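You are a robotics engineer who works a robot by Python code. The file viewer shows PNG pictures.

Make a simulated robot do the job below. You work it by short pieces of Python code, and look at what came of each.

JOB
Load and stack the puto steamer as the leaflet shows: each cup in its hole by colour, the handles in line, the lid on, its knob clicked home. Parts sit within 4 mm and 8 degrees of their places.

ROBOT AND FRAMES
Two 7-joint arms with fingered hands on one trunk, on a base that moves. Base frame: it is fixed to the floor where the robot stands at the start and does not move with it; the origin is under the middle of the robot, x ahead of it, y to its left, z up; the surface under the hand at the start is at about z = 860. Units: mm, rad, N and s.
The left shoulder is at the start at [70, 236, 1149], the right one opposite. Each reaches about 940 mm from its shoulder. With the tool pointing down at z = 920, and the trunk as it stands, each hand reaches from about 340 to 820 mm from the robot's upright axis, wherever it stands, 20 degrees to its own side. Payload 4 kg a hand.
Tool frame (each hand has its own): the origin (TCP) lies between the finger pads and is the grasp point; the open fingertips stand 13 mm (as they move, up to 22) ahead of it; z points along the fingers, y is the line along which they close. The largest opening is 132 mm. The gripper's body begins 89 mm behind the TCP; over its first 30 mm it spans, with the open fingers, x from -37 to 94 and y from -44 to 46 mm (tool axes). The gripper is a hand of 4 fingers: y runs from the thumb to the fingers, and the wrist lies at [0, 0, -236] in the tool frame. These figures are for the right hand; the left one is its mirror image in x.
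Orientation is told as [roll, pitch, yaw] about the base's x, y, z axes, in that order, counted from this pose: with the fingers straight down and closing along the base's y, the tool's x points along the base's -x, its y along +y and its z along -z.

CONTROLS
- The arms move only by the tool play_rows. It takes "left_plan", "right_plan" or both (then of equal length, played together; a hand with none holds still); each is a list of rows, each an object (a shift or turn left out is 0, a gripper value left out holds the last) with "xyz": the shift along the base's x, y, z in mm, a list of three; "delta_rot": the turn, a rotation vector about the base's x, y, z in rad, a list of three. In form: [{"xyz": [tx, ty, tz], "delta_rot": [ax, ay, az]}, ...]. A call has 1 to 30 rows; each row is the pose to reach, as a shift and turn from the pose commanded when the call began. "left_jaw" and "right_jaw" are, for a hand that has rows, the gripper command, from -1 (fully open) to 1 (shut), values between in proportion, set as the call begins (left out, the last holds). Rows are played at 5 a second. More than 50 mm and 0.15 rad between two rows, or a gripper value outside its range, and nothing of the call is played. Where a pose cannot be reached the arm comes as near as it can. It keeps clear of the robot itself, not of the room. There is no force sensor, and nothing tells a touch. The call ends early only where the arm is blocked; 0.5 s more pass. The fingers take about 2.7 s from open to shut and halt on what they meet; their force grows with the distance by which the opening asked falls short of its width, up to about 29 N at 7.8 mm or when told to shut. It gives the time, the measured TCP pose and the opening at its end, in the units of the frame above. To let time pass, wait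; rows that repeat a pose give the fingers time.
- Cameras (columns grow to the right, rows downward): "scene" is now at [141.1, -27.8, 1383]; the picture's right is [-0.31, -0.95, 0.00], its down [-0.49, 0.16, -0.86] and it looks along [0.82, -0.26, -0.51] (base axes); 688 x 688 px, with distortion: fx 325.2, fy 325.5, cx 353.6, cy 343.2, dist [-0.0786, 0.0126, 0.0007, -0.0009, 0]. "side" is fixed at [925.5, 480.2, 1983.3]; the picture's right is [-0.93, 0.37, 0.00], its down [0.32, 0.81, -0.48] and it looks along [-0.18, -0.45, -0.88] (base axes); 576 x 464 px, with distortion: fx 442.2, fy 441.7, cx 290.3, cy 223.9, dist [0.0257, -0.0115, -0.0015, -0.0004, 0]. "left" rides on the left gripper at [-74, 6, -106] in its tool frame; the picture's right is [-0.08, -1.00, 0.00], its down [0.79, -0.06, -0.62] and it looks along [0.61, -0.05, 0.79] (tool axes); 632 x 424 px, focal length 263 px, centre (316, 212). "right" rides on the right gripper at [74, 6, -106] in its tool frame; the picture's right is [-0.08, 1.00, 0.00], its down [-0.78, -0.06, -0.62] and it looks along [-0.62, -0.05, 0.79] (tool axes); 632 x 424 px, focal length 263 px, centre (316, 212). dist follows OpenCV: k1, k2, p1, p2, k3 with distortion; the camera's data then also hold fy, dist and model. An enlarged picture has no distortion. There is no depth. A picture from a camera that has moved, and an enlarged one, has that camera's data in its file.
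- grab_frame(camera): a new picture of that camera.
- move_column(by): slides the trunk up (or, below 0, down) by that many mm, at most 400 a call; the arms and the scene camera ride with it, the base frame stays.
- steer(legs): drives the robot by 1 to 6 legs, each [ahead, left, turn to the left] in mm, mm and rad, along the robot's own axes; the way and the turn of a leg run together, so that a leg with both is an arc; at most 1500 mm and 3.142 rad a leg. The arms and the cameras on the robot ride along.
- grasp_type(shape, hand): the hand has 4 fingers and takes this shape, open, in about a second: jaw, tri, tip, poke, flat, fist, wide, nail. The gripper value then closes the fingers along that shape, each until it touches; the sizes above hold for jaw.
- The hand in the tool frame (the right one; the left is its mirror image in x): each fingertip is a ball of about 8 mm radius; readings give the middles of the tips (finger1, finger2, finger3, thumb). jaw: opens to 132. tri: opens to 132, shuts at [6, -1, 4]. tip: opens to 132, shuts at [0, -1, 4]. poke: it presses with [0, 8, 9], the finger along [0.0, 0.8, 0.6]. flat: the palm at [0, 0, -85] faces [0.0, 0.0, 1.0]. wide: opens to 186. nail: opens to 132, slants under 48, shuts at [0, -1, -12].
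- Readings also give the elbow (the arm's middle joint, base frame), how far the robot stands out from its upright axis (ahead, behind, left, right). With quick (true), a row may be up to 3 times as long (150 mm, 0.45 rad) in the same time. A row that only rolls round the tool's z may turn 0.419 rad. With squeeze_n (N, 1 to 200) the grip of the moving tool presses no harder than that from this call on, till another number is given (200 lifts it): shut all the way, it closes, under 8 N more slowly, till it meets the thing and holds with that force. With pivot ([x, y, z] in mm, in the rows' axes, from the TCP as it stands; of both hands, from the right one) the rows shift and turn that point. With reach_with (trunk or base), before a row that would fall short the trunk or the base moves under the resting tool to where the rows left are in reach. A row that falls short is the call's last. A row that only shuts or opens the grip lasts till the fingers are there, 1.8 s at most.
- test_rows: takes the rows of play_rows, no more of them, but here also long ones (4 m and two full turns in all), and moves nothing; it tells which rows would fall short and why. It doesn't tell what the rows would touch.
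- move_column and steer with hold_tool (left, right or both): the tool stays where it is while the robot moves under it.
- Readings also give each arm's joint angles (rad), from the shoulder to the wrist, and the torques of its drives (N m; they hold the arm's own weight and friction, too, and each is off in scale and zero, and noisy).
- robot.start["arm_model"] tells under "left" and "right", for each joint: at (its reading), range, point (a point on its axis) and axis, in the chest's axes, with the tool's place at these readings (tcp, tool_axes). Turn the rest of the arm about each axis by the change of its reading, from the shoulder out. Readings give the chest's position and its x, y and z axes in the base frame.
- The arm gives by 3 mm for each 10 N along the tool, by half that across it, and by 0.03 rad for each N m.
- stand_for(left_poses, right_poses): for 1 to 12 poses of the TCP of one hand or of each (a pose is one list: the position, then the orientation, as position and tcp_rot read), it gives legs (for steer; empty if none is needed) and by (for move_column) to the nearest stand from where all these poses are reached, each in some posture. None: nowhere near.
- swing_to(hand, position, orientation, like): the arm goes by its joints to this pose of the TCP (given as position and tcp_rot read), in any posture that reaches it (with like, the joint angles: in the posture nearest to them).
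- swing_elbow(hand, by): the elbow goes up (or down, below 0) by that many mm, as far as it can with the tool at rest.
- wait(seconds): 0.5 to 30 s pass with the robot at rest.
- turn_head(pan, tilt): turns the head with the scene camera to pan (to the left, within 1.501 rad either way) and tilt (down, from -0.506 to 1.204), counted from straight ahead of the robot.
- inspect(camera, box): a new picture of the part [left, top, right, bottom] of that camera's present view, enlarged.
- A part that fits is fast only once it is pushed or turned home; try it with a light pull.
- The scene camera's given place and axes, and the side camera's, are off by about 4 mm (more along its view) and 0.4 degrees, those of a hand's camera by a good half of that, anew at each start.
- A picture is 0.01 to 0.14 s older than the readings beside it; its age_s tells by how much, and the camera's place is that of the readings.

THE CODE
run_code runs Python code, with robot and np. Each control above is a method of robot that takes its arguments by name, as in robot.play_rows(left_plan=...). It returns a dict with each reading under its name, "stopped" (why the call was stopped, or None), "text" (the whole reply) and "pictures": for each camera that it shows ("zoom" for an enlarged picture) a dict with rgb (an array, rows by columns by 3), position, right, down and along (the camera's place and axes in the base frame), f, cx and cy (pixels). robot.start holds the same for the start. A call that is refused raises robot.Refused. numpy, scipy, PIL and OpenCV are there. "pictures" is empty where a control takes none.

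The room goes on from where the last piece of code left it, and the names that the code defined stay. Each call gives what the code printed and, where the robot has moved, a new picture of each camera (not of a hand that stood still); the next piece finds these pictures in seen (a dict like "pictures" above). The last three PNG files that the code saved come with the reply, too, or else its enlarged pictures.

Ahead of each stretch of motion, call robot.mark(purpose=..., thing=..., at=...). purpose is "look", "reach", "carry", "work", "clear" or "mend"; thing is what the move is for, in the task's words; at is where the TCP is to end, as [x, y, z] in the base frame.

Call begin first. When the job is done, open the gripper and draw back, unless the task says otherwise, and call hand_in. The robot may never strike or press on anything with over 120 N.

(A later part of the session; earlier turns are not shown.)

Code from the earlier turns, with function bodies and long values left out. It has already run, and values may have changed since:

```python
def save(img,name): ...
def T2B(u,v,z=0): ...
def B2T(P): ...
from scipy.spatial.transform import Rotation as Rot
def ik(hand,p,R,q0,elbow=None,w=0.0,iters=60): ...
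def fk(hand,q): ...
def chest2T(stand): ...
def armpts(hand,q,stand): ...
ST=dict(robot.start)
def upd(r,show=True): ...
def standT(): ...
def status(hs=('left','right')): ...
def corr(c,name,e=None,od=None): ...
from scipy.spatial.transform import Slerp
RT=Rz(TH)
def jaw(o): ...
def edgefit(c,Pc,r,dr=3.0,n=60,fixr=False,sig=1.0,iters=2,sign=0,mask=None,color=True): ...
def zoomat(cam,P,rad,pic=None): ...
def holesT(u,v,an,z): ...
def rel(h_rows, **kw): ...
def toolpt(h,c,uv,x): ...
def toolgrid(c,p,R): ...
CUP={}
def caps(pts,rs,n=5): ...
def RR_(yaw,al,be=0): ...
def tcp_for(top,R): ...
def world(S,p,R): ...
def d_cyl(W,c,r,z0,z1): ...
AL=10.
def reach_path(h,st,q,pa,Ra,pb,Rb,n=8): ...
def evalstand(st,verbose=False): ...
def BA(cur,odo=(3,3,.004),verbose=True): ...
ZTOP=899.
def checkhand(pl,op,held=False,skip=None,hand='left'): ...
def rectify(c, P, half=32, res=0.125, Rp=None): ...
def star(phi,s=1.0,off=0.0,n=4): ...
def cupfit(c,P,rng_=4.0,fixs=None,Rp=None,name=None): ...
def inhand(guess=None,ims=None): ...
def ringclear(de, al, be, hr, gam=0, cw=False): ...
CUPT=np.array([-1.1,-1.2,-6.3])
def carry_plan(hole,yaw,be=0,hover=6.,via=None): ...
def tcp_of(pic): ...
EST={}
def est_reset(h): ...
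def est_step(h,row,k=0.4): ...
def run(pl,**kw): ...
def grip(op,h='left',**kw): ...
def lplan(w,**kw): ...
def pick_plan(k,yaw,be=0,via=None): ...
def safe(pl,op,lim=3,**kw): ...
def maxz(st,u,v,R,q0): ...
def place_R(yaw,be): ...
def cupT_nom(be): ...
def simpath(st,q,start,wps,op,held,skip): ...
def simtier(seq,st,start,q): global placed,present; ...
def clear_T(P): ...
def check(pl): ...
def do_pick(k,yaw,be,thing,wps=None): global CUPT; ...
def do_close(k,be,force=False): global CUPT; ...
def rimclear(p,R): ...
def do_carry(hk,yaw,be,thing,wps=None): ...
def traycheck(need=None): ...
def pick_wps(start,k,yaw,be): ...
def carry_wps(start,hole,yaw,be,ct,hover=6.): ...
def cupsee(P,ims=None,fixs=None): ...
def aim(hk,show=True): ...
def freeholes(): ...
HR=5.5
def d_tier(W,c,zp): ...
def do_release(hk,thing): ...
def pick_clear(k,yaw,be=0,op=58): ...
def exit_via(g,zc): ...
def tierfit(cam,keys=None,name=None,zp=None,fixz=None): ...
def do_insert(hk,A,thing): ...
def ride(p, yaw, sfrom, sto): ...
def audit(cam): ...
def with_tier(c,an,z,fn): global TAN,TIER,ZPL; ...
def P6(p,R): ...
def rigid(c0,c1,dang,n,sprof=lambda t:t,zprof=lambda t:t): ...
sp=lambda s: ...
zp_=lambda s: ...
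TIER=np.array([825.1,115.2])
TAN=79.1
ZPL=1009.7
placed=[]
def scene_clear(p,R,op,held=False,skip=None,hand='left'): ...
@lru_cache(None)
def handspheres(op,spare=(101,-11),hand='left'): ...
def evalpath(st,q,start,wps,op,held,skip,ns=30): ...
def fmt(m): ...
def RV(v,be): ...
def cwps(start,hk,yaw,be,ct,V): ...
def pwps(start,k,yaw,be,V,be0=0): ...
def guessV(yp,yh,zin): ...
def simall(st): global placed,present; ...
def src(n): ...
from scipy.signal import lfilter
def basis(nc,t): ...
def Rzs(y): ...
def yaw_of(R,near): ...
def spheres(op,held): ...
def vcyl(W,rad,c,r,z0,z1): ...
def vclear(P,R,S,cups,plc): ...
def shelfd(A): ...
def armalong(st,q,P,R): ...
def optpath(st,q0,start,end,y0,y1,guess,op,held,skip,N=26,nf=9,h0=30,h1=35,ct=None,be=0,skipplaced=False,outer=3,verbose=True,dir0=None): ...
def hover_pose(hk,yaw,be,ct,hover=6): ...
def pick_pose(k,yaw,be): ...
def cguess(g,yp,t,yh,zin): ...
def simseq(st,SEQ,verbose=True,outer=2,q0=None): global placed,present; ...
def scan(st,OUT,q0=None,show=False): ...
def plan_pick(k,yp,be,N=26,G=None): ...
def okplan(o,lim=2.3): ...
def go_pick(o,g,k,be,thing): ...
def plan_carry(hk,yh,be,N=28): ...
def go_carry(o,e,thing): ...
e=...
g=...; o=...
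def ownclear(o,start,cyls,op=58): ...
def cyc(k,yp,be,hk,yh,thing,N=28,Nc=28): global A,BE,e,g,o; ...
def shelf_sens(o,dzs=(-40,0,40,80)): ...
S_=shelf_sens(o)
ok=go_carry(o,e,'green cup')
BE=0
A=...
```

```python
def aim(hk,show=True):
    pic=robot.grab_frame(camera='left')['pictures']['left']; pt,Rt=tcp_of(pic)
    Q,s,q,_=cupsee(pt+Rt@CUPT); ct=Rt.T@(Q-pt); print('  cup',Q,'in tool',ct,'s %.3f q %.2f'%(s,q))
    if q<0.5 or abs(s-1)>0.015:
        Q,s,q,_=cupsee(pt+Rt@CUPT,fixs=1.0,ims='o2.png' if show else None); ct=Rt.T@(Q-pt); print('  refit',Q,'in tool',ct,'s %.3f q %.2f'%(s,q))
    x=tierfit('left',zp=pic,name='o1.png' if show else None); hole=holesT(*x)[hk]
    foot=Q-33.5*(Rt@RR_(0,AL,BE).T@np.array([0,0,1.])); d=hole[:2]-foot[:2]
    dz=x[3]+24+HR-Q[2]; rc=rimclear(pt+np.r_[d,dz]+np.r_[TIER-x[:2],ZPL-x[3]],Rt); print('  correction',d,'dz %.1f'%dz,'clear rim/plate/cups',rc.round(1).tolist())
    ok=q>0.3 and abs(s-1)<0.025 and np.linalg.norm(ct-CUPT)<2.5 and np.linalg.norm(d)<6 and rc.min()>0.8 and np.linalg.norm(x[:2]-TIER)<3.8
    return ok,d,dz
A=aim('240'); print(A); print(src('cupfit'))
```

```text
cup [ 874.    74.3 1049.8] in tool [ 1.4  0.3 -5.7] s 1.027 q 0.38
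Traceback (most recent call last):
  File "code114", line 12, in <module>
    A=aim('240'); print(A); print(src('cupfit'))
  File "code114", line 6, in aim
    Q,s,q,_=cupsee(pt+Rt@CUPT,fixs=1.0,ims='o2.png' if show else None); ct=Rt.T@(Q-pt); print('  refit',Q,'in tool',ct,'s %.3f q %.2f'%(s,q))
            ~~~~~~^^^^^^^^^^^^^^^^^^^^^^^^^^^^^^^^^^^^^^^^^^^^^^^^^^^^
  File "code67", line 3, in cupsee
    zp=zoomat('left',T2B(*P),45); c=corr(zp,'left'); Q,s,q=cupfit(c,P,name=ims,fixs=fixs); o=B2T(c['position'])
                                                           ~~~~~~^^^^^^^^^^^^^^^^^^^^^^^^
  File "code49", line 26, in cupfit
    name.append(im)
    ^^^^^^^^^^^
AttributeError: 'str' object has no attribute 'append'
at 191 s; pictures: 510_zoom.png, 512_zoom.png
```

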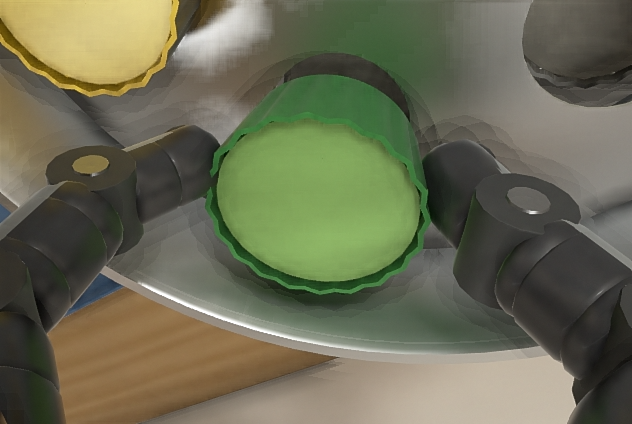

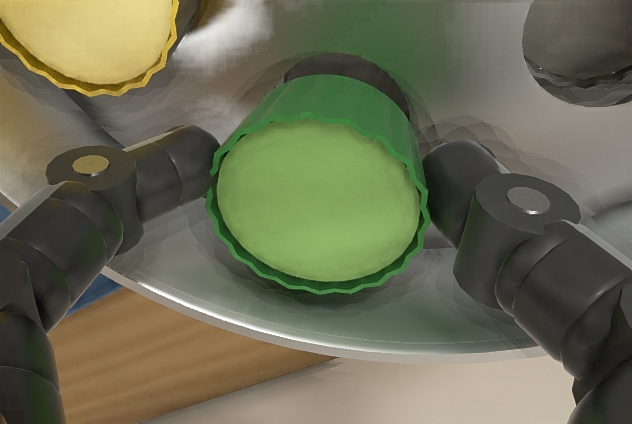

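```python
def aim(hk,show=True):
    pic=robot.grab_frame(camera='left')['pictures']['left']; pt,Rt=tcp_of(pic)
    Q,s,q,_=cupsee(pt+Rt@CUPT); ct=Rt.T@(Q-pt); print('  cup',Q,'in tool',ct,'s %.3f q %.2f'%(s,q))
    if q<0.5 or abs(s-1)>0.015:
        Q,s,q,_=cupsee(pt+Rt@CUPT,fixs=1.0); ct=Rt.T@(Q-pt); print('  refit',Q,'in tool',ct,'s %.3f q %.2f'%(s,q))
    x=tierfit('left',zp=pic,name='o1.png' if show else None); hole=holesT(*x)[hk]
    foot=Q-33.5*(Rt@RR_(0,AL,BE).T@np.array([0,0,1.])); d=hole[:2]-foot[:2]
    dz=x[3]+24+HR-Q[2]; rc=rimclear(pt+np.r_[d,dz]+np.r_[TIER-x[:2],ZPL-x[3]],Rt); print('  correction',d,'dz %.1f'%dz,'clear rim/plate/cups',rc.round(1).tolist())
    ok=q>0.25 and abs(s-1)<0.025 and np.linalg.norm(ct-CUPT)<2.5 and np.linalg.norm(d)<6 and rc.min()>0.8 and np.linalg.norm(x[:2]-TIER)<3.8
    return ok,d,dz
A=aim('240',show=False); print(A)
if A[0]:
    ok=do_insert('240',A,'green cup'); print(ok); traycheck()
```

```text
cup [ 874.    74.3 1049.8] in tool [ 1.3  0.3 -5.7] s 1.028 q 0.38
  refit [ 874.9   74.3 1049.8] in tool [ 2.  -0.2 -5.8] s 1.000 q 0.37
   tier left [ 822.7  117.    79.1 1010.6] med 0.15 [('c', 0.68), ('240', 0.35), ('300', 0.94), (107.7, 0.19), (111.7, 0.27)]
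  correction [-1.5  0.3] dz -9.7 clear rim/plate/cups [[4.2, 4.4, 7.4], [3.7, 4.1, 6.7], [8.9, 3.2, 4.1]]
(np.True_, array([-1.5,  0.3]), np.float64(-9.704448248023482))
t 192.0 stand u 162 v 365 h -55.4 chest 1400
  left [ 870.9   73.8 1033.9] rpyT [ 12.    0.1 139.3] open 43.1 q [1.61, 0.77, -1.9, 0.95, -1.24, 0.38, 0.48] elb [ 735.  347. 1400.] leaf 256 shelf 60 wall 176
  cup [ 873.5   73.2 1039.4] in tool [ 1.3  0.3 -5.7] s 1.026 q 0.34
  refit [ 874.3   73.2 1039.4] in tool [ 1.9 -0.2 -5.8] s 1.000 q 0.34
   tier left [ 823.   115.7   79.2 1010. ] med 0.13 [('c', 0.68), ('300', 0.94), (107.7, 0.15), (111.7, 0.27)]
  correction [-0.7  0.3] dz 0.1 clear rim/plate/cups [[4.3, 4.4, 7.5], [3.6, 4.1, 6.8], [8.8, 3.2, 4.2]]
   tier left [ 823.1  115.7   79.2 1009.9] med 0.15 [('c', 0.69), ('300', 0.93), (107.7, 0.29), (111.7, 0.32)]
  seated: off [1.  0.1] s 0.996 q 0.43 height off -0.4
True
  tray: all in place
at 194 s; pictures: scene, left, side, 523_zoom.png, 527_zoom.png, 528_zoom.png
```

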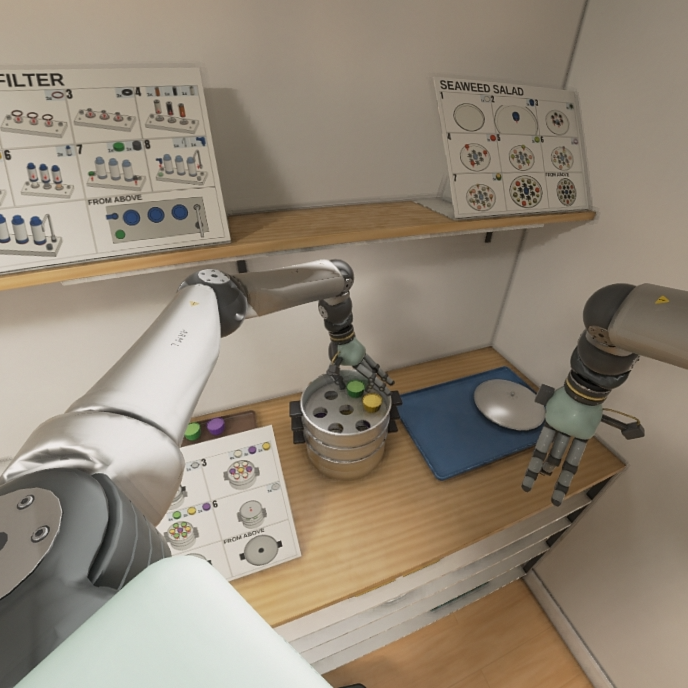

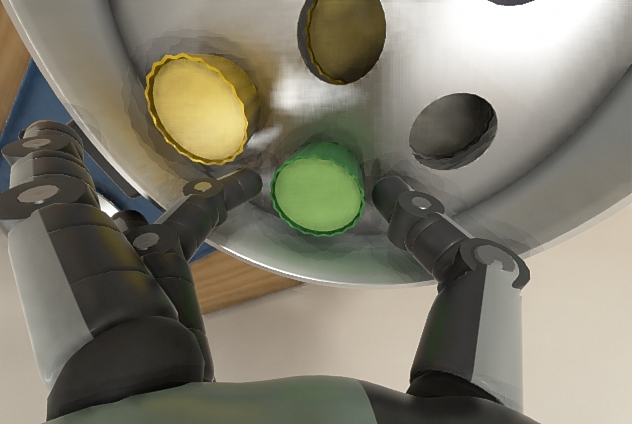

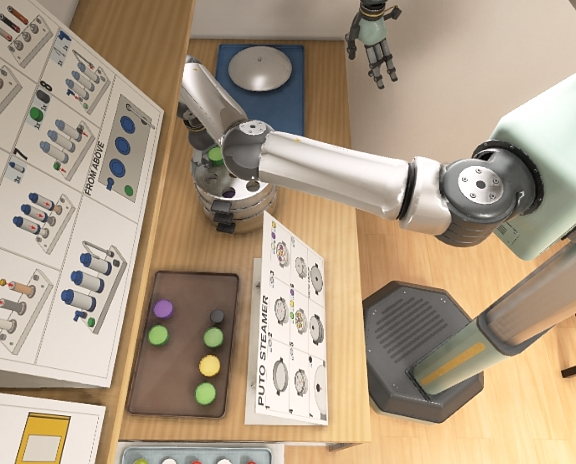

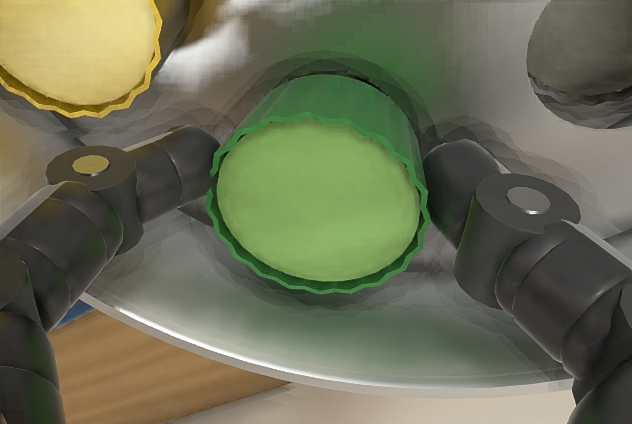

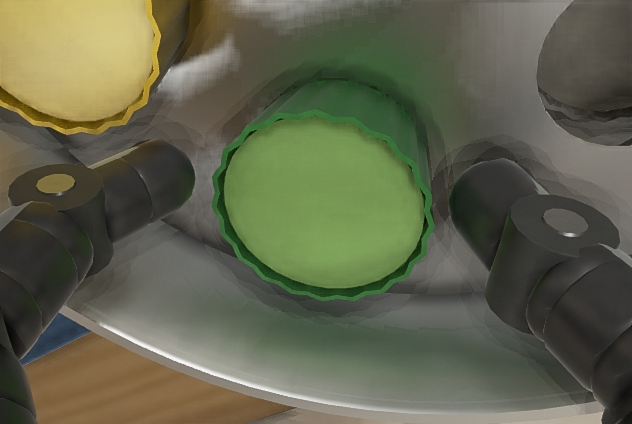

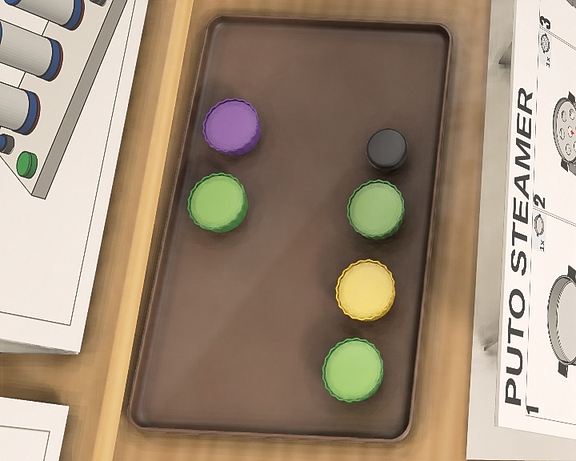

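```python
def plan_pick(k,yp,be,N=26,G=None,low=False):
    start=EST['left']; g=pick_pose(k,yp,be); y0=yaw_of(start[1],180); inside=np.linalg.norm(start[0][:2]-TIER)<100
    if G is None:
        G=cguess(g[0],yp,start[0],y0,1065)[::-1]
        if low:
            p=start[0]; xi=-start[1][:,0]; G=np.vstack([np.r_[p[:2]+xi[:2]*3,p[2]+10,y0],np.r_[p[:2]+xi[:2]*50,p[2]+18,y0+5],G[1:]])
    return optpath(standT(),np.array(ST['left_joint angles']),start,g,y0,yp,G,58,False,k,h0=(7 if low else 22) if inside else 0,h1=35,be=be,skipplaced=inside and not low,N=N,nf=12 if low else 9,dir0=None if low else -start[1][:2,2]),g
o,g=plan_pick('G4',215,0,N=30,low=True); print(o['X'].round(0)); print(ownclear(o,EST['left'],[(placed[-1],ZPL+23.5),(placed[0],ZPL+23.5),(CUP['G4'],ZTOP)])); S_=shelf_sens(o); print(S_[:12].round(0)); print(okplan(o))
```

```text
tray 6.9 leaf 18.0 rim 9.2 handle 20.8 placed 1.6 shelf 19.6 err 0.0 jm 0.87 Aleaf 54.0 vmax 36.3 wmax 8.9 amax 10.2
[[ 871.   74. 1034.  139.]
 [ 870.   74. 1035.  143.]
 [ 866.   75. 1038.  152.]
 [ 854.   77. 1042.  161.]
 [ 840.   82. 1047.  167.]
 [ 828.   93. 1055.  173.]
 [ 823.  113. 1063.  178.]
 [ 821.  138. 1071.  181.]
 [ 819.  166. 1077.  184.]
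 [ 819.  196. 1082.  187.]
 [ 820.  229. 1083.  189.]
 [ 823.  264. 1082.  191.]
 [ 827.  299. 1078.  192.]
 [ 831.  334. 1073.  194.]
 [ 836.  370. 1066.  196.]
 [ 842.  404. 1058.  197.]
 [ 847.  438. 1049.  199.]
 [ 852.  471. 1040.  201.]
 [ 856.  503. 1029.  202.]
 [ 860.  533. 1018.  204.]
 [ 862.  561. 1006.  206.]
 [ 863.  586.  994.  207.]
 [ 864.  609.  981.  209.]
 [ 864.  628.  968.  211.]
 [ 863.  642.  955.  212.]
 [ 863.  652.  942.  213.]
 [ 863.  657.  929.  214.]
 [ 863.  659.  917.  215.]
 [ 863.  659.  906.  215.]
 [ 863.  658.  897.  215.]
 [ 863.  658.  894.  215.]]
[1.8, 1.6, 2.5]
   shelf for elbow (-40, 0, 40, 80) [16.3 19.7 22.1 22.1] at rows [ 7  1 11 11]
[[22. 20. 26. 30.]
 [21. 20. 25. 30.]
 [18. 20. 27. 32.]
 [17. 22. 30. 36.]
 [19. 26. 34. 39.]
 [19. 26. 33. 39.]
 [17. 24. 31. 37.]
 [16. 23. 29. 35.]
 [17. 23. 29. 34.]
 [17. 22. 28. 31.]
 [17. 22. 27. 27.]
 [22. 22. 22. 22.]]
   test: every row is in reach
False
at 194 s; pictures: scene, side
```

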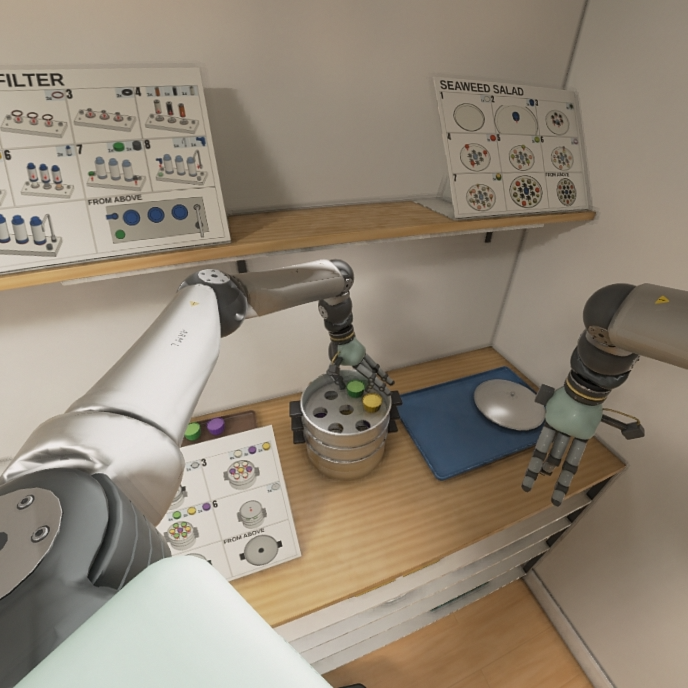

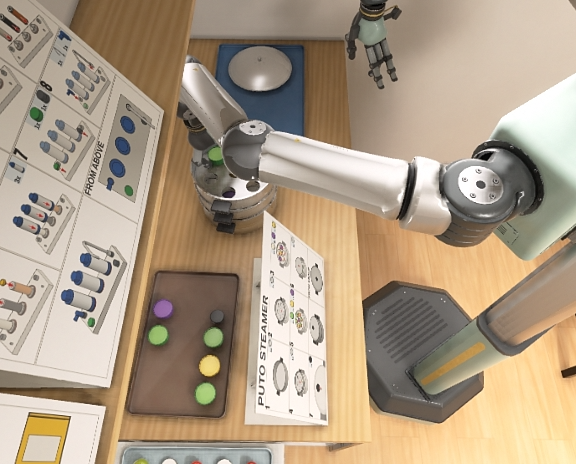

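```python
s_=src('optpath')
s_=s_.replace("verbose=True,dir0=None):","verbose=True,dir0=None,bump=None,slack=0):")
s_=s_.replace("    S=spheres(op,held)\n","    if bump is not None:\n        bb=gaussian_filter(np.interp(np.arange(N+1),*bump),0.6,mode='nearest'); bb[0]=bb[-1]=0; Ry=lambda a: rod([0,1,0.],D(a)); L=np.array([l@R0.T@Ry(a)@R0 for l,a in zip(L,bb)])\n    S=spheres(op,held)\n")
s_=s_.replace("c0[kk]+0.25*da,","c0[kk]+0.25*da-(slack if kk=='shelf' else 0),")
s_=s_.replace("r+= [1.5*w*(F[:,0]","r+= [3*w*(F[:,0]").replace("1.5*w*(F[:,1]","3*w*(F[:,1]").replace(",w*(F[:,3]-yy)",",3*w*(F[:,3]-yy)")
OPT_SRC=s_; exec(s_)
def plan_pick(k,yp,be,N=26,G=None,low=False,bump=None,h0=22):
    start=EST['left']; g=pick_pose(k,yp,be); y0=yaw_of(start[1],180); inside=np.linalg.norm(start[0][:2]-TIER)<100
    if G is None:
        G=cguess(g[0],yp,start[0],y0,1065)[::-1]
        if low:
            p=start[0]; xi=-start[1][:,0]; G=np.vstack([np.r_[p[:2],p[2]+12,y0],np.r_[p[:2]+xi[:2]*50,p[2]+22,y0+5],G[1:]])
    return optpath(standT(),np.array(ST['left_joint angles']),start,g,y0,yp,G,58,False,k,h0=h0 if inside else 0,h1=35,be=be,skipplaced=inside and not low,N=N,nf=12 if low else 9,dir0=None if low else -start[1][:2,2]*0.5,bump=bump,slack=4),g
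o,g=plan_pick('G4',215,0,N=30,low=True,h0=14,bump=([0,1,4,8,14,30],[0,1,12,12,0,0])); print(o['X'].round(0)[:14]); print(ownclear(o,EST['left'],[(placed[-1],ZPL+23.5),(placed[0],ZPL+23.5),(CUP['G4'],ZTOP)],op=56)); S_=shelf_sens(o); print(S_[:12].round(0)); print(okplan(o))
```

```text
tray 6.9 leaf 17.9 rim 9.2 handle 20.8 placed 1.6 shelf 18.0 err 0.0 jm 0.87 Aleaf 54.5 vmax 37.0 wmax 5.2 amax 7.8
[[ 871.   74. 1034.  139.]
 [ 871.   74. 1035.  139.]
 [ 871.   74. 1038.  139.]
 [ 872.   75. 1043.  140.]
 [ 871.   78. 1049.  141.]
 [ 866.   87. 1054.  144.]
 [ 858.  103. 1060.  149.]
 [ 849.  125. 1066.  154.]
 [ 843.  150. 1074.  159.]
 [ 838.  178. 1080.  164.]
 [ 834.  209. 1082.  170.]
 [ 832.  242. 1080.  175.]
 [ 831.  276. 1074.  180.]
 [ 832.  312. 1068.  185.]]
[0.8, 2.0, 1.5]
   shelf for elbow (-40, 0, 40, 80) [17.6 20.3 25.  28.4] at rows [ 4  0  1 11]
[[22. 20. 26. 29.]
 [21. 21. 25. 29.]
 [21. 22. 26. 29.]
 [19. 23. 28. 31.]
 [18. 22. 28. 31.]
 [19. 25. 31. 34.]
 [23. 29. 34. 38.]
 [25. 30. 36. 41.]
 [23. 28. 34. 39.]
 [21. 27. 33. 36.]
 [21. 27. 32. 33.]
 [21. 26. 28. 28.]]
   test: every row is in reach
False
at 194 s; pictures: scene, side
```

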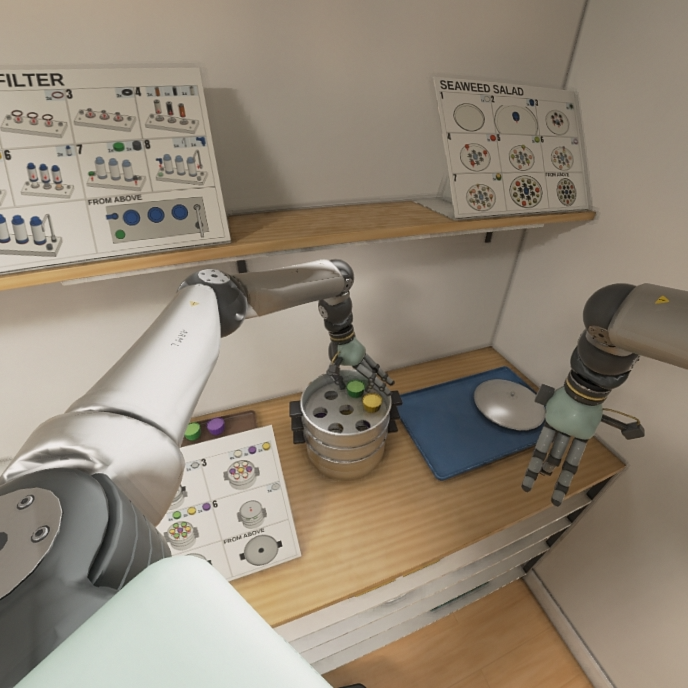

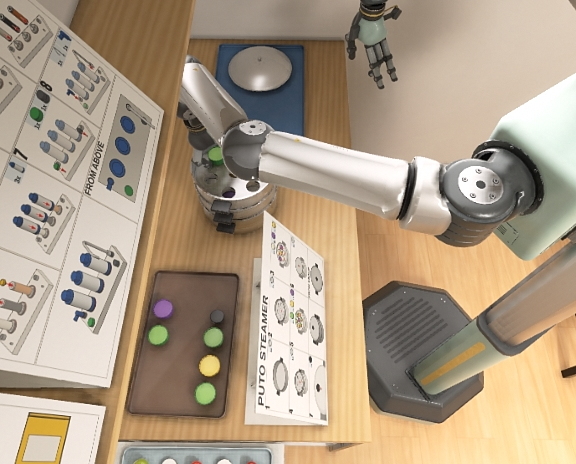

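```python
def local(fn):
    global TIER,placed
    x=tierfit('left',zp=robot.grab_frame(camera='left')['pictures']['left']); d=x[:2]-TIER; old=(TIER,placed)
    TIER=TIER+d; placed=[p+d for p in placed]
    try: return fn()
    finally: TIER,placed=old
def _p(k,yp,be,**kw):
    o,g=plan_pick(k,yp,be,**kw); oc=ownclear(o,EST['left'],[(p,ZPL+23.5) for p in placed[::-1]],op=57)+ownclear(o,EST['left'],[(CUP[k],ZTOP)],op=59); print('   own',oc); return o,g,oc
o,g,oc=local(lambda:_p('G4',215,0,N=30,low=True,h0=14,bump=([0,1,4,8,14,30],[0,1,12,12,0,0]))); print(o['X'].round(0)[:8].tolist()); S_=shelf_sens(o)
if min(oc)>1.5 and S_.min()>14:
    ok=go_pick(o,g,'G4',0,'green cup')
    if ok:
        o,e=plan_carry('300',TAN+120,0,N=28); print(o['X'].round(0)[::2].tolist()); shelf_sens(o); print(okplan(o,1.5))
```

```text
tier left [ 823.1  115.7   79.2 1010. ] med 0.14 [('c', 0.69), ('300', 0.92), (107.7, 0.29), (111.7, 0.29)]
    tray 6.9 leaf 17.7 rim 9.2 handle 20.9 placed 2.5 shelf 18.0 err 0.0 jm 0.87 Aleaf 54.5 vmax 36.7 wmax 5.3 amax 7.9
   own [2.0, 3.7, 3.0]
[[871.0, 74.0, 1034.0, 139.0], [871.0, 74.0, 1035.0, 139.0], [871.0, 74.0, 1038.0, 139.0], [872.0, 75.0, 1043.0, 140.0], [871.0, 78.0, 1049.0, 141.0], [866.0, 88.0, 1055.0, 145.0], [858.0, 104.0, 1060.0, 149.0], [849.0, 126.0, 1066.0, 155.0]]
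   shelf for elbow (-40, 0, 40, 80) [17.4 20.3 25.  28.8] at rows [ 4  0  1 11]
   test: every row is in reach
t 200.0 stand u 162 v 365 h -55.4 chest 1400
  left [862.5 659.1 892.8] rpyT [  10.     0.  -144.7] open 58.0 q [1.64, 2.0, -2.29, 1.37, -0.77, 0.19, 1.01] elb [ 600.  730. 1370.] leaf 98 shelf 198 wall 238
   sim q [1.73, 1.99, -2.32, 1.32, -0.82, 0.18, 0.97]
  cup [861.8 657.8 899.7] s 1.016 q 0.62 off in tool [-3.3  2.9  0.6]
  OFF
at 200 s; pictures: scene, left, side, 538_zoom.png
```

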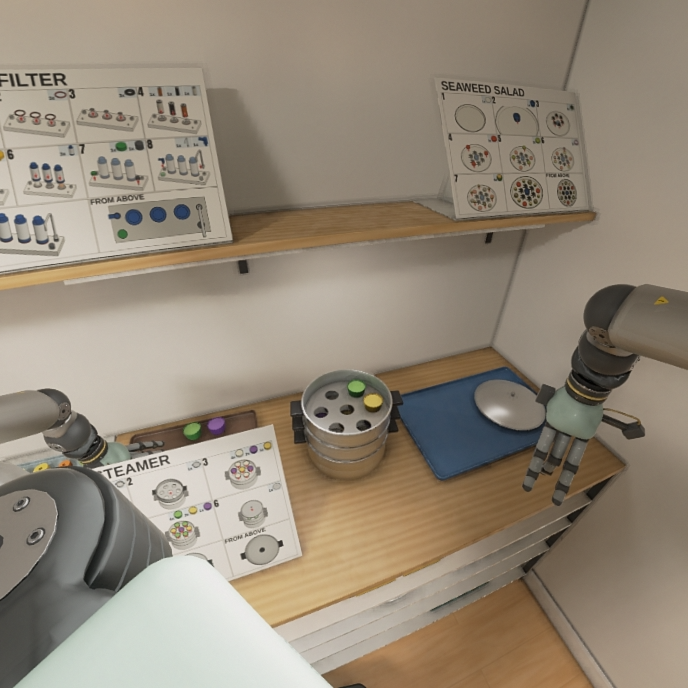

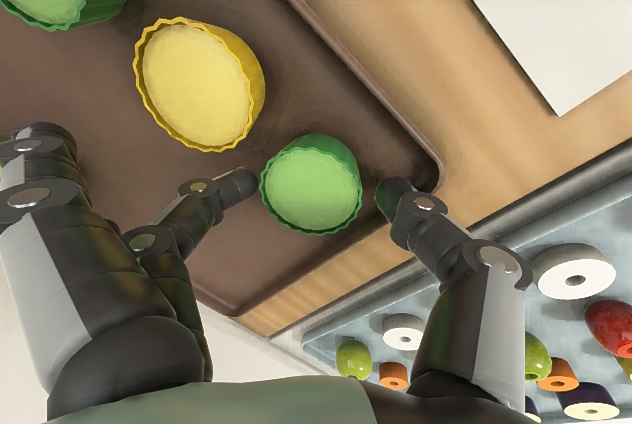

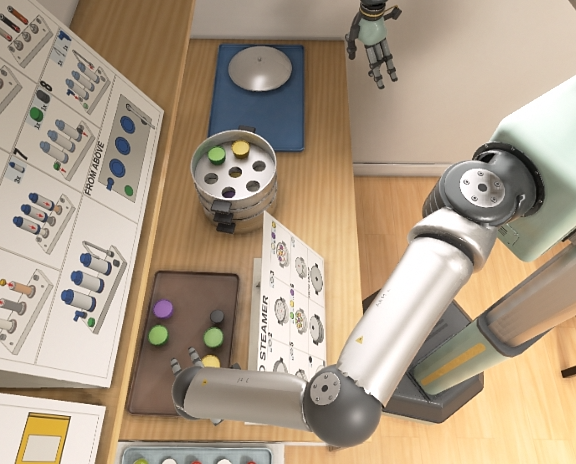

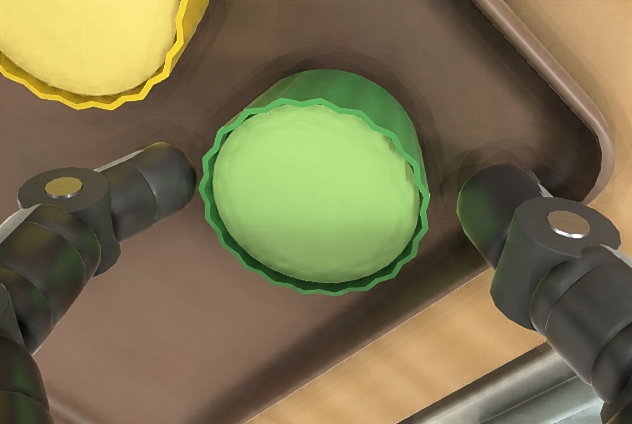

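```python
def centre_close(k,be):
    Q,s,q,(pt,Rt)=cupsee([*CUP[k],ZTOP],fixs=1.002); e=Rt.T@(Q-pt)-cupT_nom(be); d=Rt@e; d[2]=0; print('  cup',Q,'q %.2f'%q,'off',e)
    if q<0.3 or np.linalg.norm(d)>7: print('  ??'); return False
    if abs(e[0])>2.0 or abs(e[1])>2.6:
        row={'xyz':(RT@(0.85*d)).round(2).tolist()}; r=upd(robot.play_rows(left_plan=[row])); est_step('left',row)
    return do_close(k,be)
def go_pick(o,g,k,be,thing):
    if not okplan(o,lim=1.5): print('NOT SAFE'); return False
    robot.mark(purpose='reach',thing=thing,at=T2B(*g[0]).round().tolist())
    r=run(o,left_jaw=jaw(59)); status(('left',)); print('   sim q',o['q'].round(2).tolist())
    if r['stopped']: print(r['stopped']); return False
    return centre_close(k,be)
ok=centre_close('G4',0)
if ok:
    x=tierfit('side'); 
    o,e=plan_carry('300',TAN+120,0,N=28); print(o['X'].round(0)[::2].tolist()); shelf_sens(o); print(okplan(o,1.5))
```

```text
cup [862.1 658.  899. ] q 0.50 off [-2.8  2.8  1.3]
  cup [861.3 657.3 899.3] s 1.007 q 0.59 off in tool [-1.1 -0.6 -0.7]
  closed 42.8 [[-23.2, 94.4, -4.3], [0.0, 28.4, 5.3], [22.7, 93.9, -5.0], [0.2, -30.6, 2.9]] cup in tool [-1.7 -0.6 -6.8] s 1.005 q 0.57
   tier side [ 826.5  111.6   79.1 1007.6] med 0.10 [('c', 0.99), ('0', 0.93), ('60', 0.99), ('120', 0.99), ('300', 0.96), (107.7, 0.76), (111.7, 0.67)]
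    tray 5.9 leaf 17.4 rim 9.2 handle 21.7 placed 13.4 shelf 18.7 err 0.0 jm 0.79 Aleaf 53.6 vmax 36.9 wmax 7.6 amax 7.3
[[863.0, 655.0, 893.0, 215.0], [863.0, 655.0, 908.0, 215.0], [862.0, 653.0, 936.0, 215.0], [860.0, 635.0, 965.0, 216.0], [853.0, 590.0, 995.0, 219.0], [846.0, 531.0, 1023.0, 222.0], [838.0, 465.0, 1048.0, 226.0], [831.0, 395.0, 1069.0, 229.0], [825.0, 326.0, 1084.0, 232.0], [823.0, 262.0, 1092.0, 233.0], [825.0, 208.0, 1087.0, 233.0], [833.0, 169.0, 1071.0, 229.0], [854.0, 146.0, 1058.0, 223.0], [878.0, 137.0, 1049.0, 209.0], [889.0, 137.0, 1043.0, 199.0]]
   shelf for elbow (-40, 0, 40, 80) [15.6 18.7 20.8 23.5] at rows [25 26 27 27]
   test: every row is in reach
True
at 203 s; pictures: scene, left, side, 544_zoom.png, 547_zoom.png, 549_zoom.png
```

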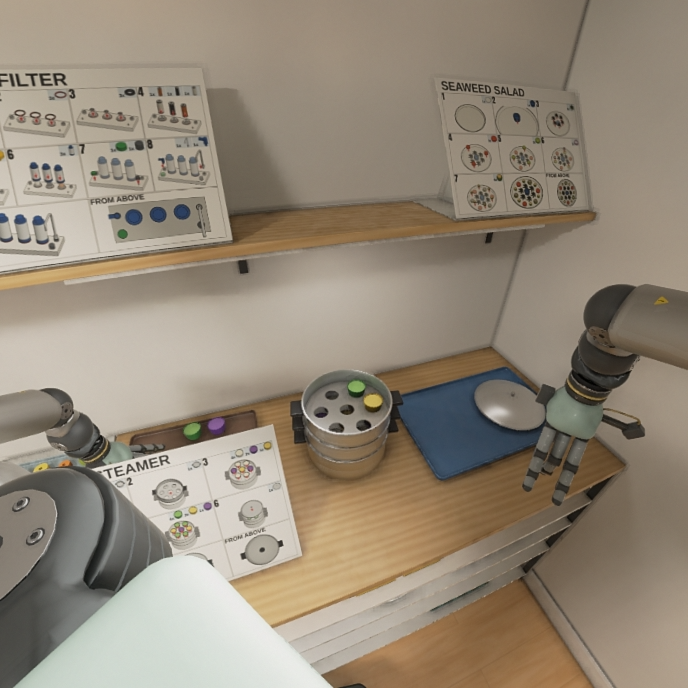

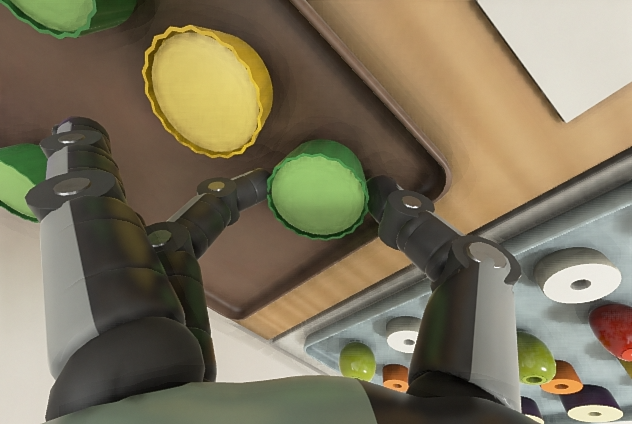

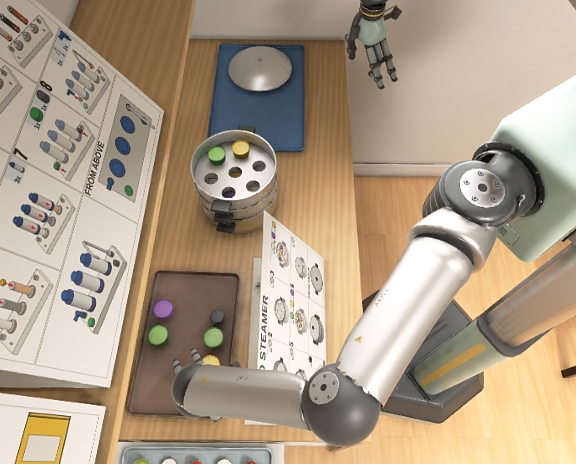

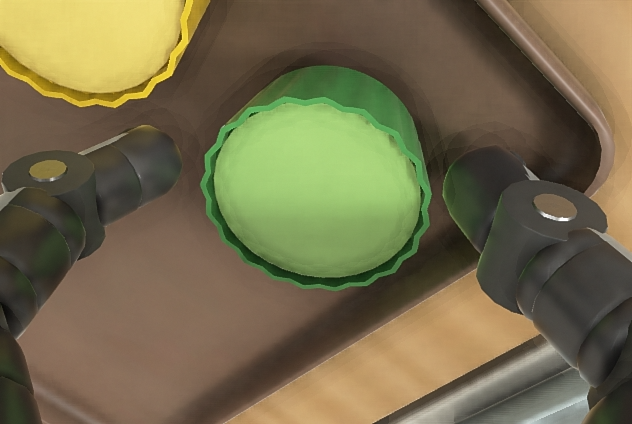

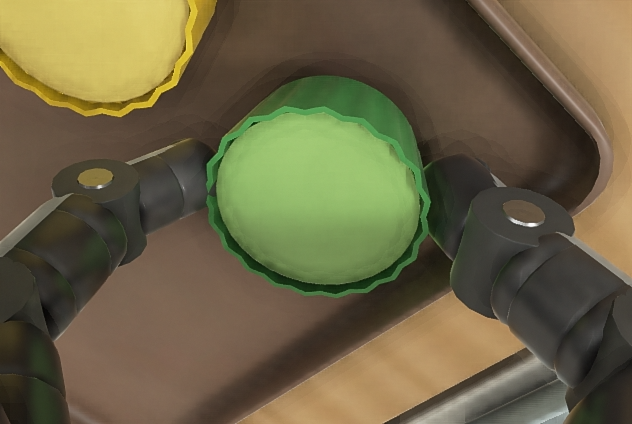

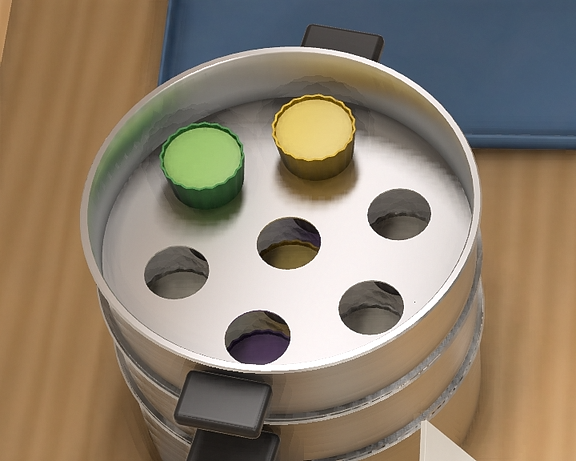

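```python
ok=go_carry(o,e,'green cup'); BE=0
if ok:
    A=aim('300'); print(A)
    if A[0] and ST['left_opening']<46:
        ok=do_insert('300',A,'green cup'); print(ok); traycheck()
```

```text
test: every row is in reach
t 208.8 stand u 162 v 365 h -55.4 chest 1405
  left [ 888.8  134.7 1040.3] rpyT [  11.7   -0.1 -161.1] open 42.8 q [1.57, 1.08, -1.74, 1.37, -1.19, 0.03, 1.6] elb [ 749.  451. 1399.] leaf 226 shelf 60 wall 206
   sim q [1.59, 1.06, -1.77, 1.33, -1.18, 0.05, 1.58] tips [[-22.9, 86.5, -0.9], [0.0, 28.4, 5.3], [22.8, 87.8, -1.0], [0.2, -30.6, 2.9]]
  cup [ 888.8  135.9 1047.6] in tool [-0.8  0.4 -6.6] s 0.977 q 0.34
  refit [ 887.9  136.4 1047.6] in tool [-1.5 -0.3 -6.7] s 1.000 q 0.36
   tier left [ 822.3  113.2   79.2 1009.5] med 0.08 [('c', 0.58), ('0', 1.0), ('300', 0.42), (107.7, 0.26), (111.7, 0.32)]
  correction [-3.6 -0.4] dz -8.6 clear rim/plate/cups [[4.0, 3.6, 9.7], [2.1, 3.3, 9.0], [7.8, 2.4, 6.9]]
(np.True_, array([-3.6, -0.4]), np.float64(-8.601860453112067))
t 209.9 stand u 162 v 365 h -55.4 chest 1405
  left [ 885.   134.6 1034.4] rpyT [  11.8   -0.1 -161. ] open 42.9 q [1.56, 1.08, -1.74, 1.38, -1.18, 0.02, 1.61] elb [ 749.  452. 1396.] leaf 219 shelf 67 wall 209
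  cup [ 884.   136.7 1039.9] in tool [-1.5 -0.4 -6.8] s 1.004 q 0.32
  refit [ 883.9  136.7 1039.9] in tool [-1.6 -0.4 -6.8] s 1.000 q 0.31
   tier left [ 822.1  113.8   79.1 1009.9] med 0.08 [('c', 0.64), ('0', 1.0), (107.7, 0.31), (111.7, 0.36)]
  correction [ 0.2 -0.3] dz -0.5 clear rim/plate/cups [[2.8, 3.6, 9.8], [1.8, 3.3, 9.1], [7.8, 2.4, 7.0]]
   tier left [ 822.   113.8   79.1 1010. ] med 0.10 [('c', 0.62), ('0', 1.0), (107.7, 0.34), (111.7, 0.34)]
  seated: off [-1.6  0.6] s 1.030 q 0.26 height off 3.1
False
  tray: all in place
at 211 s; pictures: scene, left, side, o1.png
```

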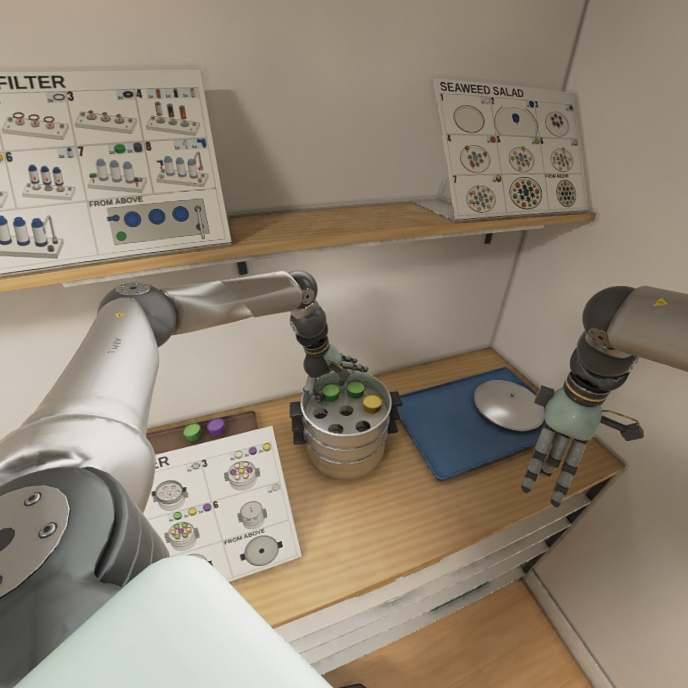

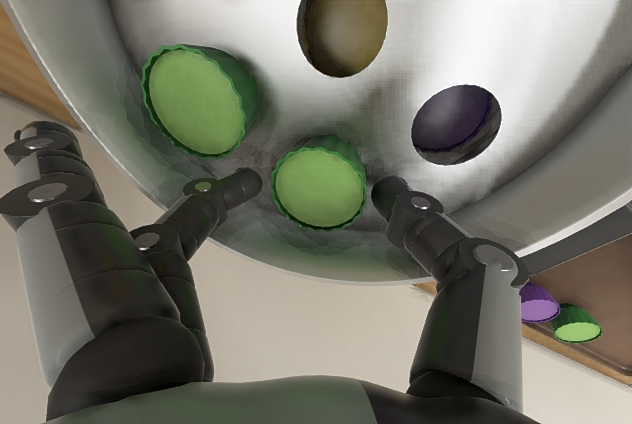

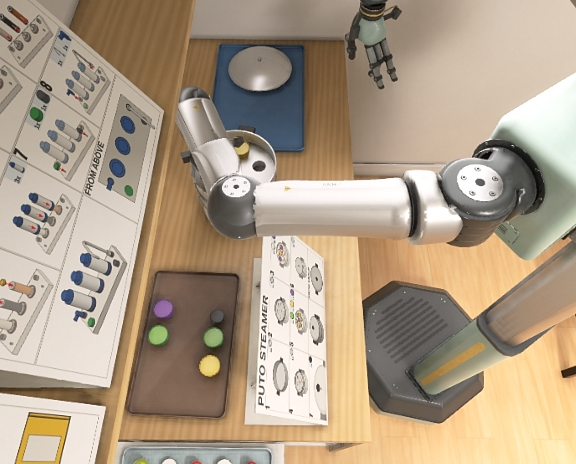

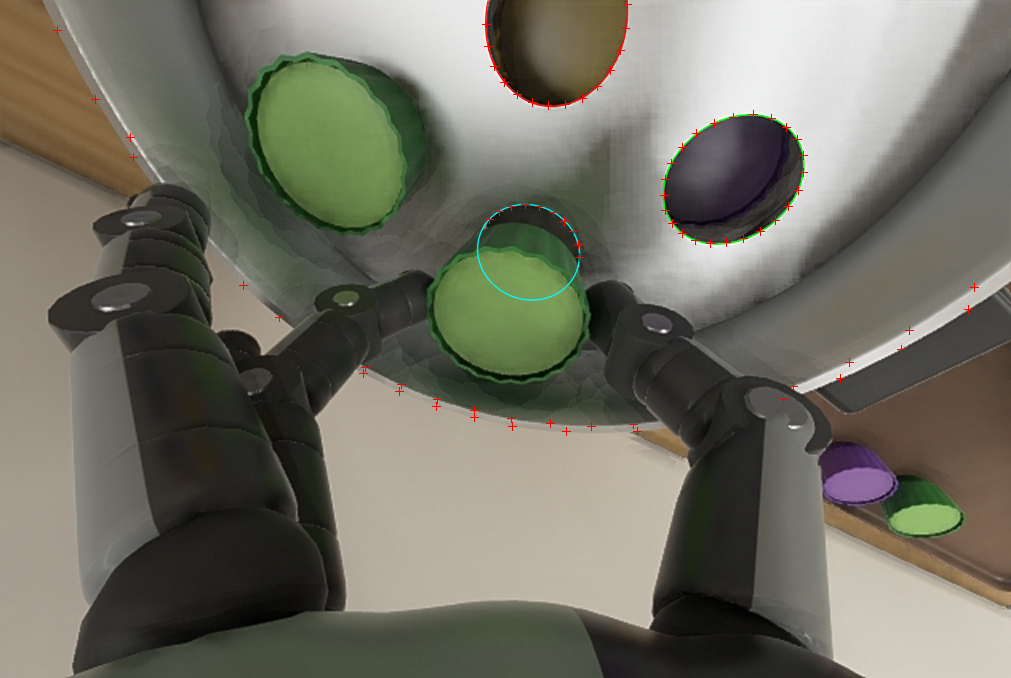

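```python
H=holesT(*TIER,TAN,ZPL)
zl=zoomat('left',T2B(*(H['300']+[0,0,20])),45); save(zl['rgb'],'o1.png')
zs=zoomat('scene',T2B(*(H['300']+[-15,-35,15])),85); save(zs['rgb'],'o2.png'); c=corr(zs,'scene')
x=tierfit('scene',fixz=ZPL); Hs=holesT(*x)
for k in ('300','240','180'):
    P,s,q=cupfit(c,Hs[k]+[0,0,23.5],fixs=1.002); print(k,(P-Hs[k])[:2],q)
cl=corr(zl,'left')
for k_,r_ in ((0,21.5),):
    Pc,r,q,rms,pts=edgefit(cl,T2B(884,136.5,1032),21.5,dr=2.5,sig=0.8,n=72); print(B2T(Pc),r,q,rms)
```

```text
tier scene [ 827.2  114.1   79.1 1009.7] med 0.19 [('c', 0.76), ('0', 0.82), ('60', 0.71), ('120', 0.62), (107.7, 0.67), (111.7, 0.57)]
300 [1.5 0.4] 0.1928271059799182
240 [ 2.1 -0.3] 0.20645289309842485
180 [ 0.3 -0.9] 0.4370802065988376
[ 884.   136.4 1032. ] 21.8924911478651 0.75 0.06424110230363467
at 211 s; pictures: o1.png, o2.png
```

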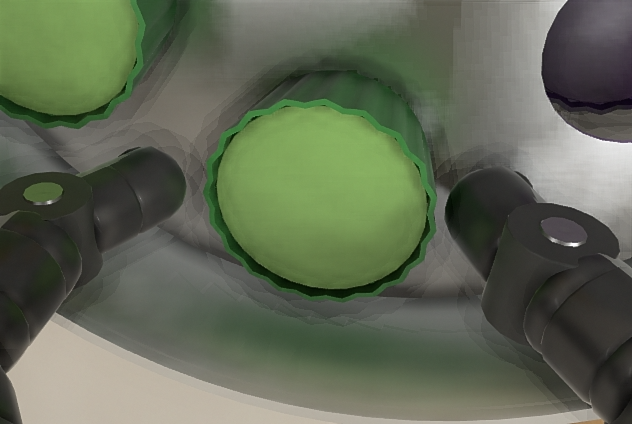

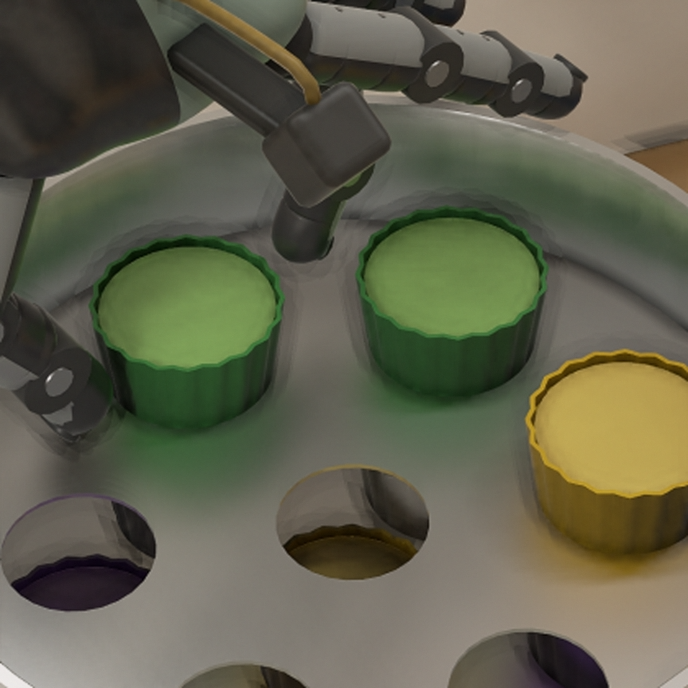

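```python
placed[-1]=holesT(*TIER,TAN,ZPL)['300'][:2]+[-0.2,0.9]
o,g,oc=local(lambda:_p('Y3',220,0,N=27,low=True,h0=14,bump=([0,1,4,7,13,27],[0,1,9,9,0,0]))); print(o['X'].round(0)[:10].tolist()); S_=shelf_sens(o)
if min(oc)>1.2 and S_.min()>14:
    ok=go_pick(o,g,'Y3',0,'yellow cup')
    if ok:
        o,e=plan_carry('0',TAN+180,0,N=25); print(o['X'].round(0)[::2].tolist(),o['q']); shelf_sens(o); print(okplan(o,1.5))
```

```text
tier left [ 822.   113.8   79.1 1010. ] med 0.10 [('c', 0.62), ('0', 1.0), (107.7, 0.35), (111.7, 0.35)]
    tray 12.7 leaf 18.0 rim 8.9 handle 21.8 placed 1.8 shelf 21.8 err 0.0 jm 0.97 Aleaf 48.3 vmax 34.5 wmax 1.3 amax 7.2
   own [1.3, 6.2, 61.5, 2.9]
[[885.0, 135.0, 1034.0, 199.0], [885.0, 135.0, 1036.0, 199.0], [885.0, 136.0, 1041.0, 199.0], [883.0, 139.0, 1051.0, 200.0], [879.0, 144.0, 1061.0, 200.0], [874.0, 154.0, 1070.0, 201.0], [868.0, 167.0, 1077.0, 203.0], [862.0, 184.0, 1081.0, 204.0], [857.0, 203.0, 1083.0, 205.0], [853.0, 226.0, 1082.0, 207.0]]
   shelf for elbow (-40, 0, 40, 80) [17.8 23.9 27.  27.1] at rows [ 4  4 11 11]
   test: every row is in reach
t 217.2 stand u 162 v 365 h -55.4 chest 1400
  left [859.5 596.6 892.7] rpyT [  10.    -0.2 -140. ] open 58.3 q [1.6, 1.95, -2.26, 1.52, -0.74, 0.08, 1.25] elb [ 614.  721. 1376.] leaf 92 shelf 197 wall 245
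   sim q [1.6, 1.91, -2.3, 1.48, -0.71, 0.1, 1.27]
  cup [857.7 595.7 899. ] q 0.80 off [-4.5  2.2  0. ]
  cup [857.1 594.8 899. ] s 1.003 q 0.81 off in tool [-1.1  0.9 -1. ]
  closed 44.3 [[-23.5, 96.2, -6.1], [0.1, 29.0, 5.1], [23.0, 95.0, -5.7], [0.8, -32.8, 3.2]] cup in tool [-1.1 -0.5 -6.9] s 1.000 q 0.78
    tray 10.7 leaf 28.1 rim 9.0 handle 20.7 placed 12.7 shelf 32.9 err 0.0 jm 0.32 Aleaf 47.3 vmax 32.6 wmax 2.5 amax 6.8
[[858.0, 593.0, 893.0, 220.0], [858.0, 593.0, 909.0, 220.0], [858.0, 591.0, 936.0, 220.0], [857.0, 571.0, 965.0, 222.0], [854.0, 529.0, 994.0, 225.0], [851.0, 477.0, 1022.0, 229.0], [848.0, 418.0, 1048.0, 234.0], [845.0, 357.0, 1070.0, 239.0], [841.0, 299.0, 1087.0, 244.0], [839.0, 248.0, 1094.0, 249.0], [838.0, 209.0, 1090.0, 253.0], [838.0, 187.0, 1071.0, 257.0], [838.0, 181.0, 1047.0, 259.0]] [ 1.6  1.1 -1.8  1.7 -1.4 -0.2  2.9]
   shelf for elbow (-40, 0, 40, 80) [31.3 32.9 36.2 36.2] at rows [15 14 15 15]
   test: every row is in reach
True
at 219 s; pictures: scene, left, side, 581_zoom.png, 584_zoom.png, 587_zoom.png
```

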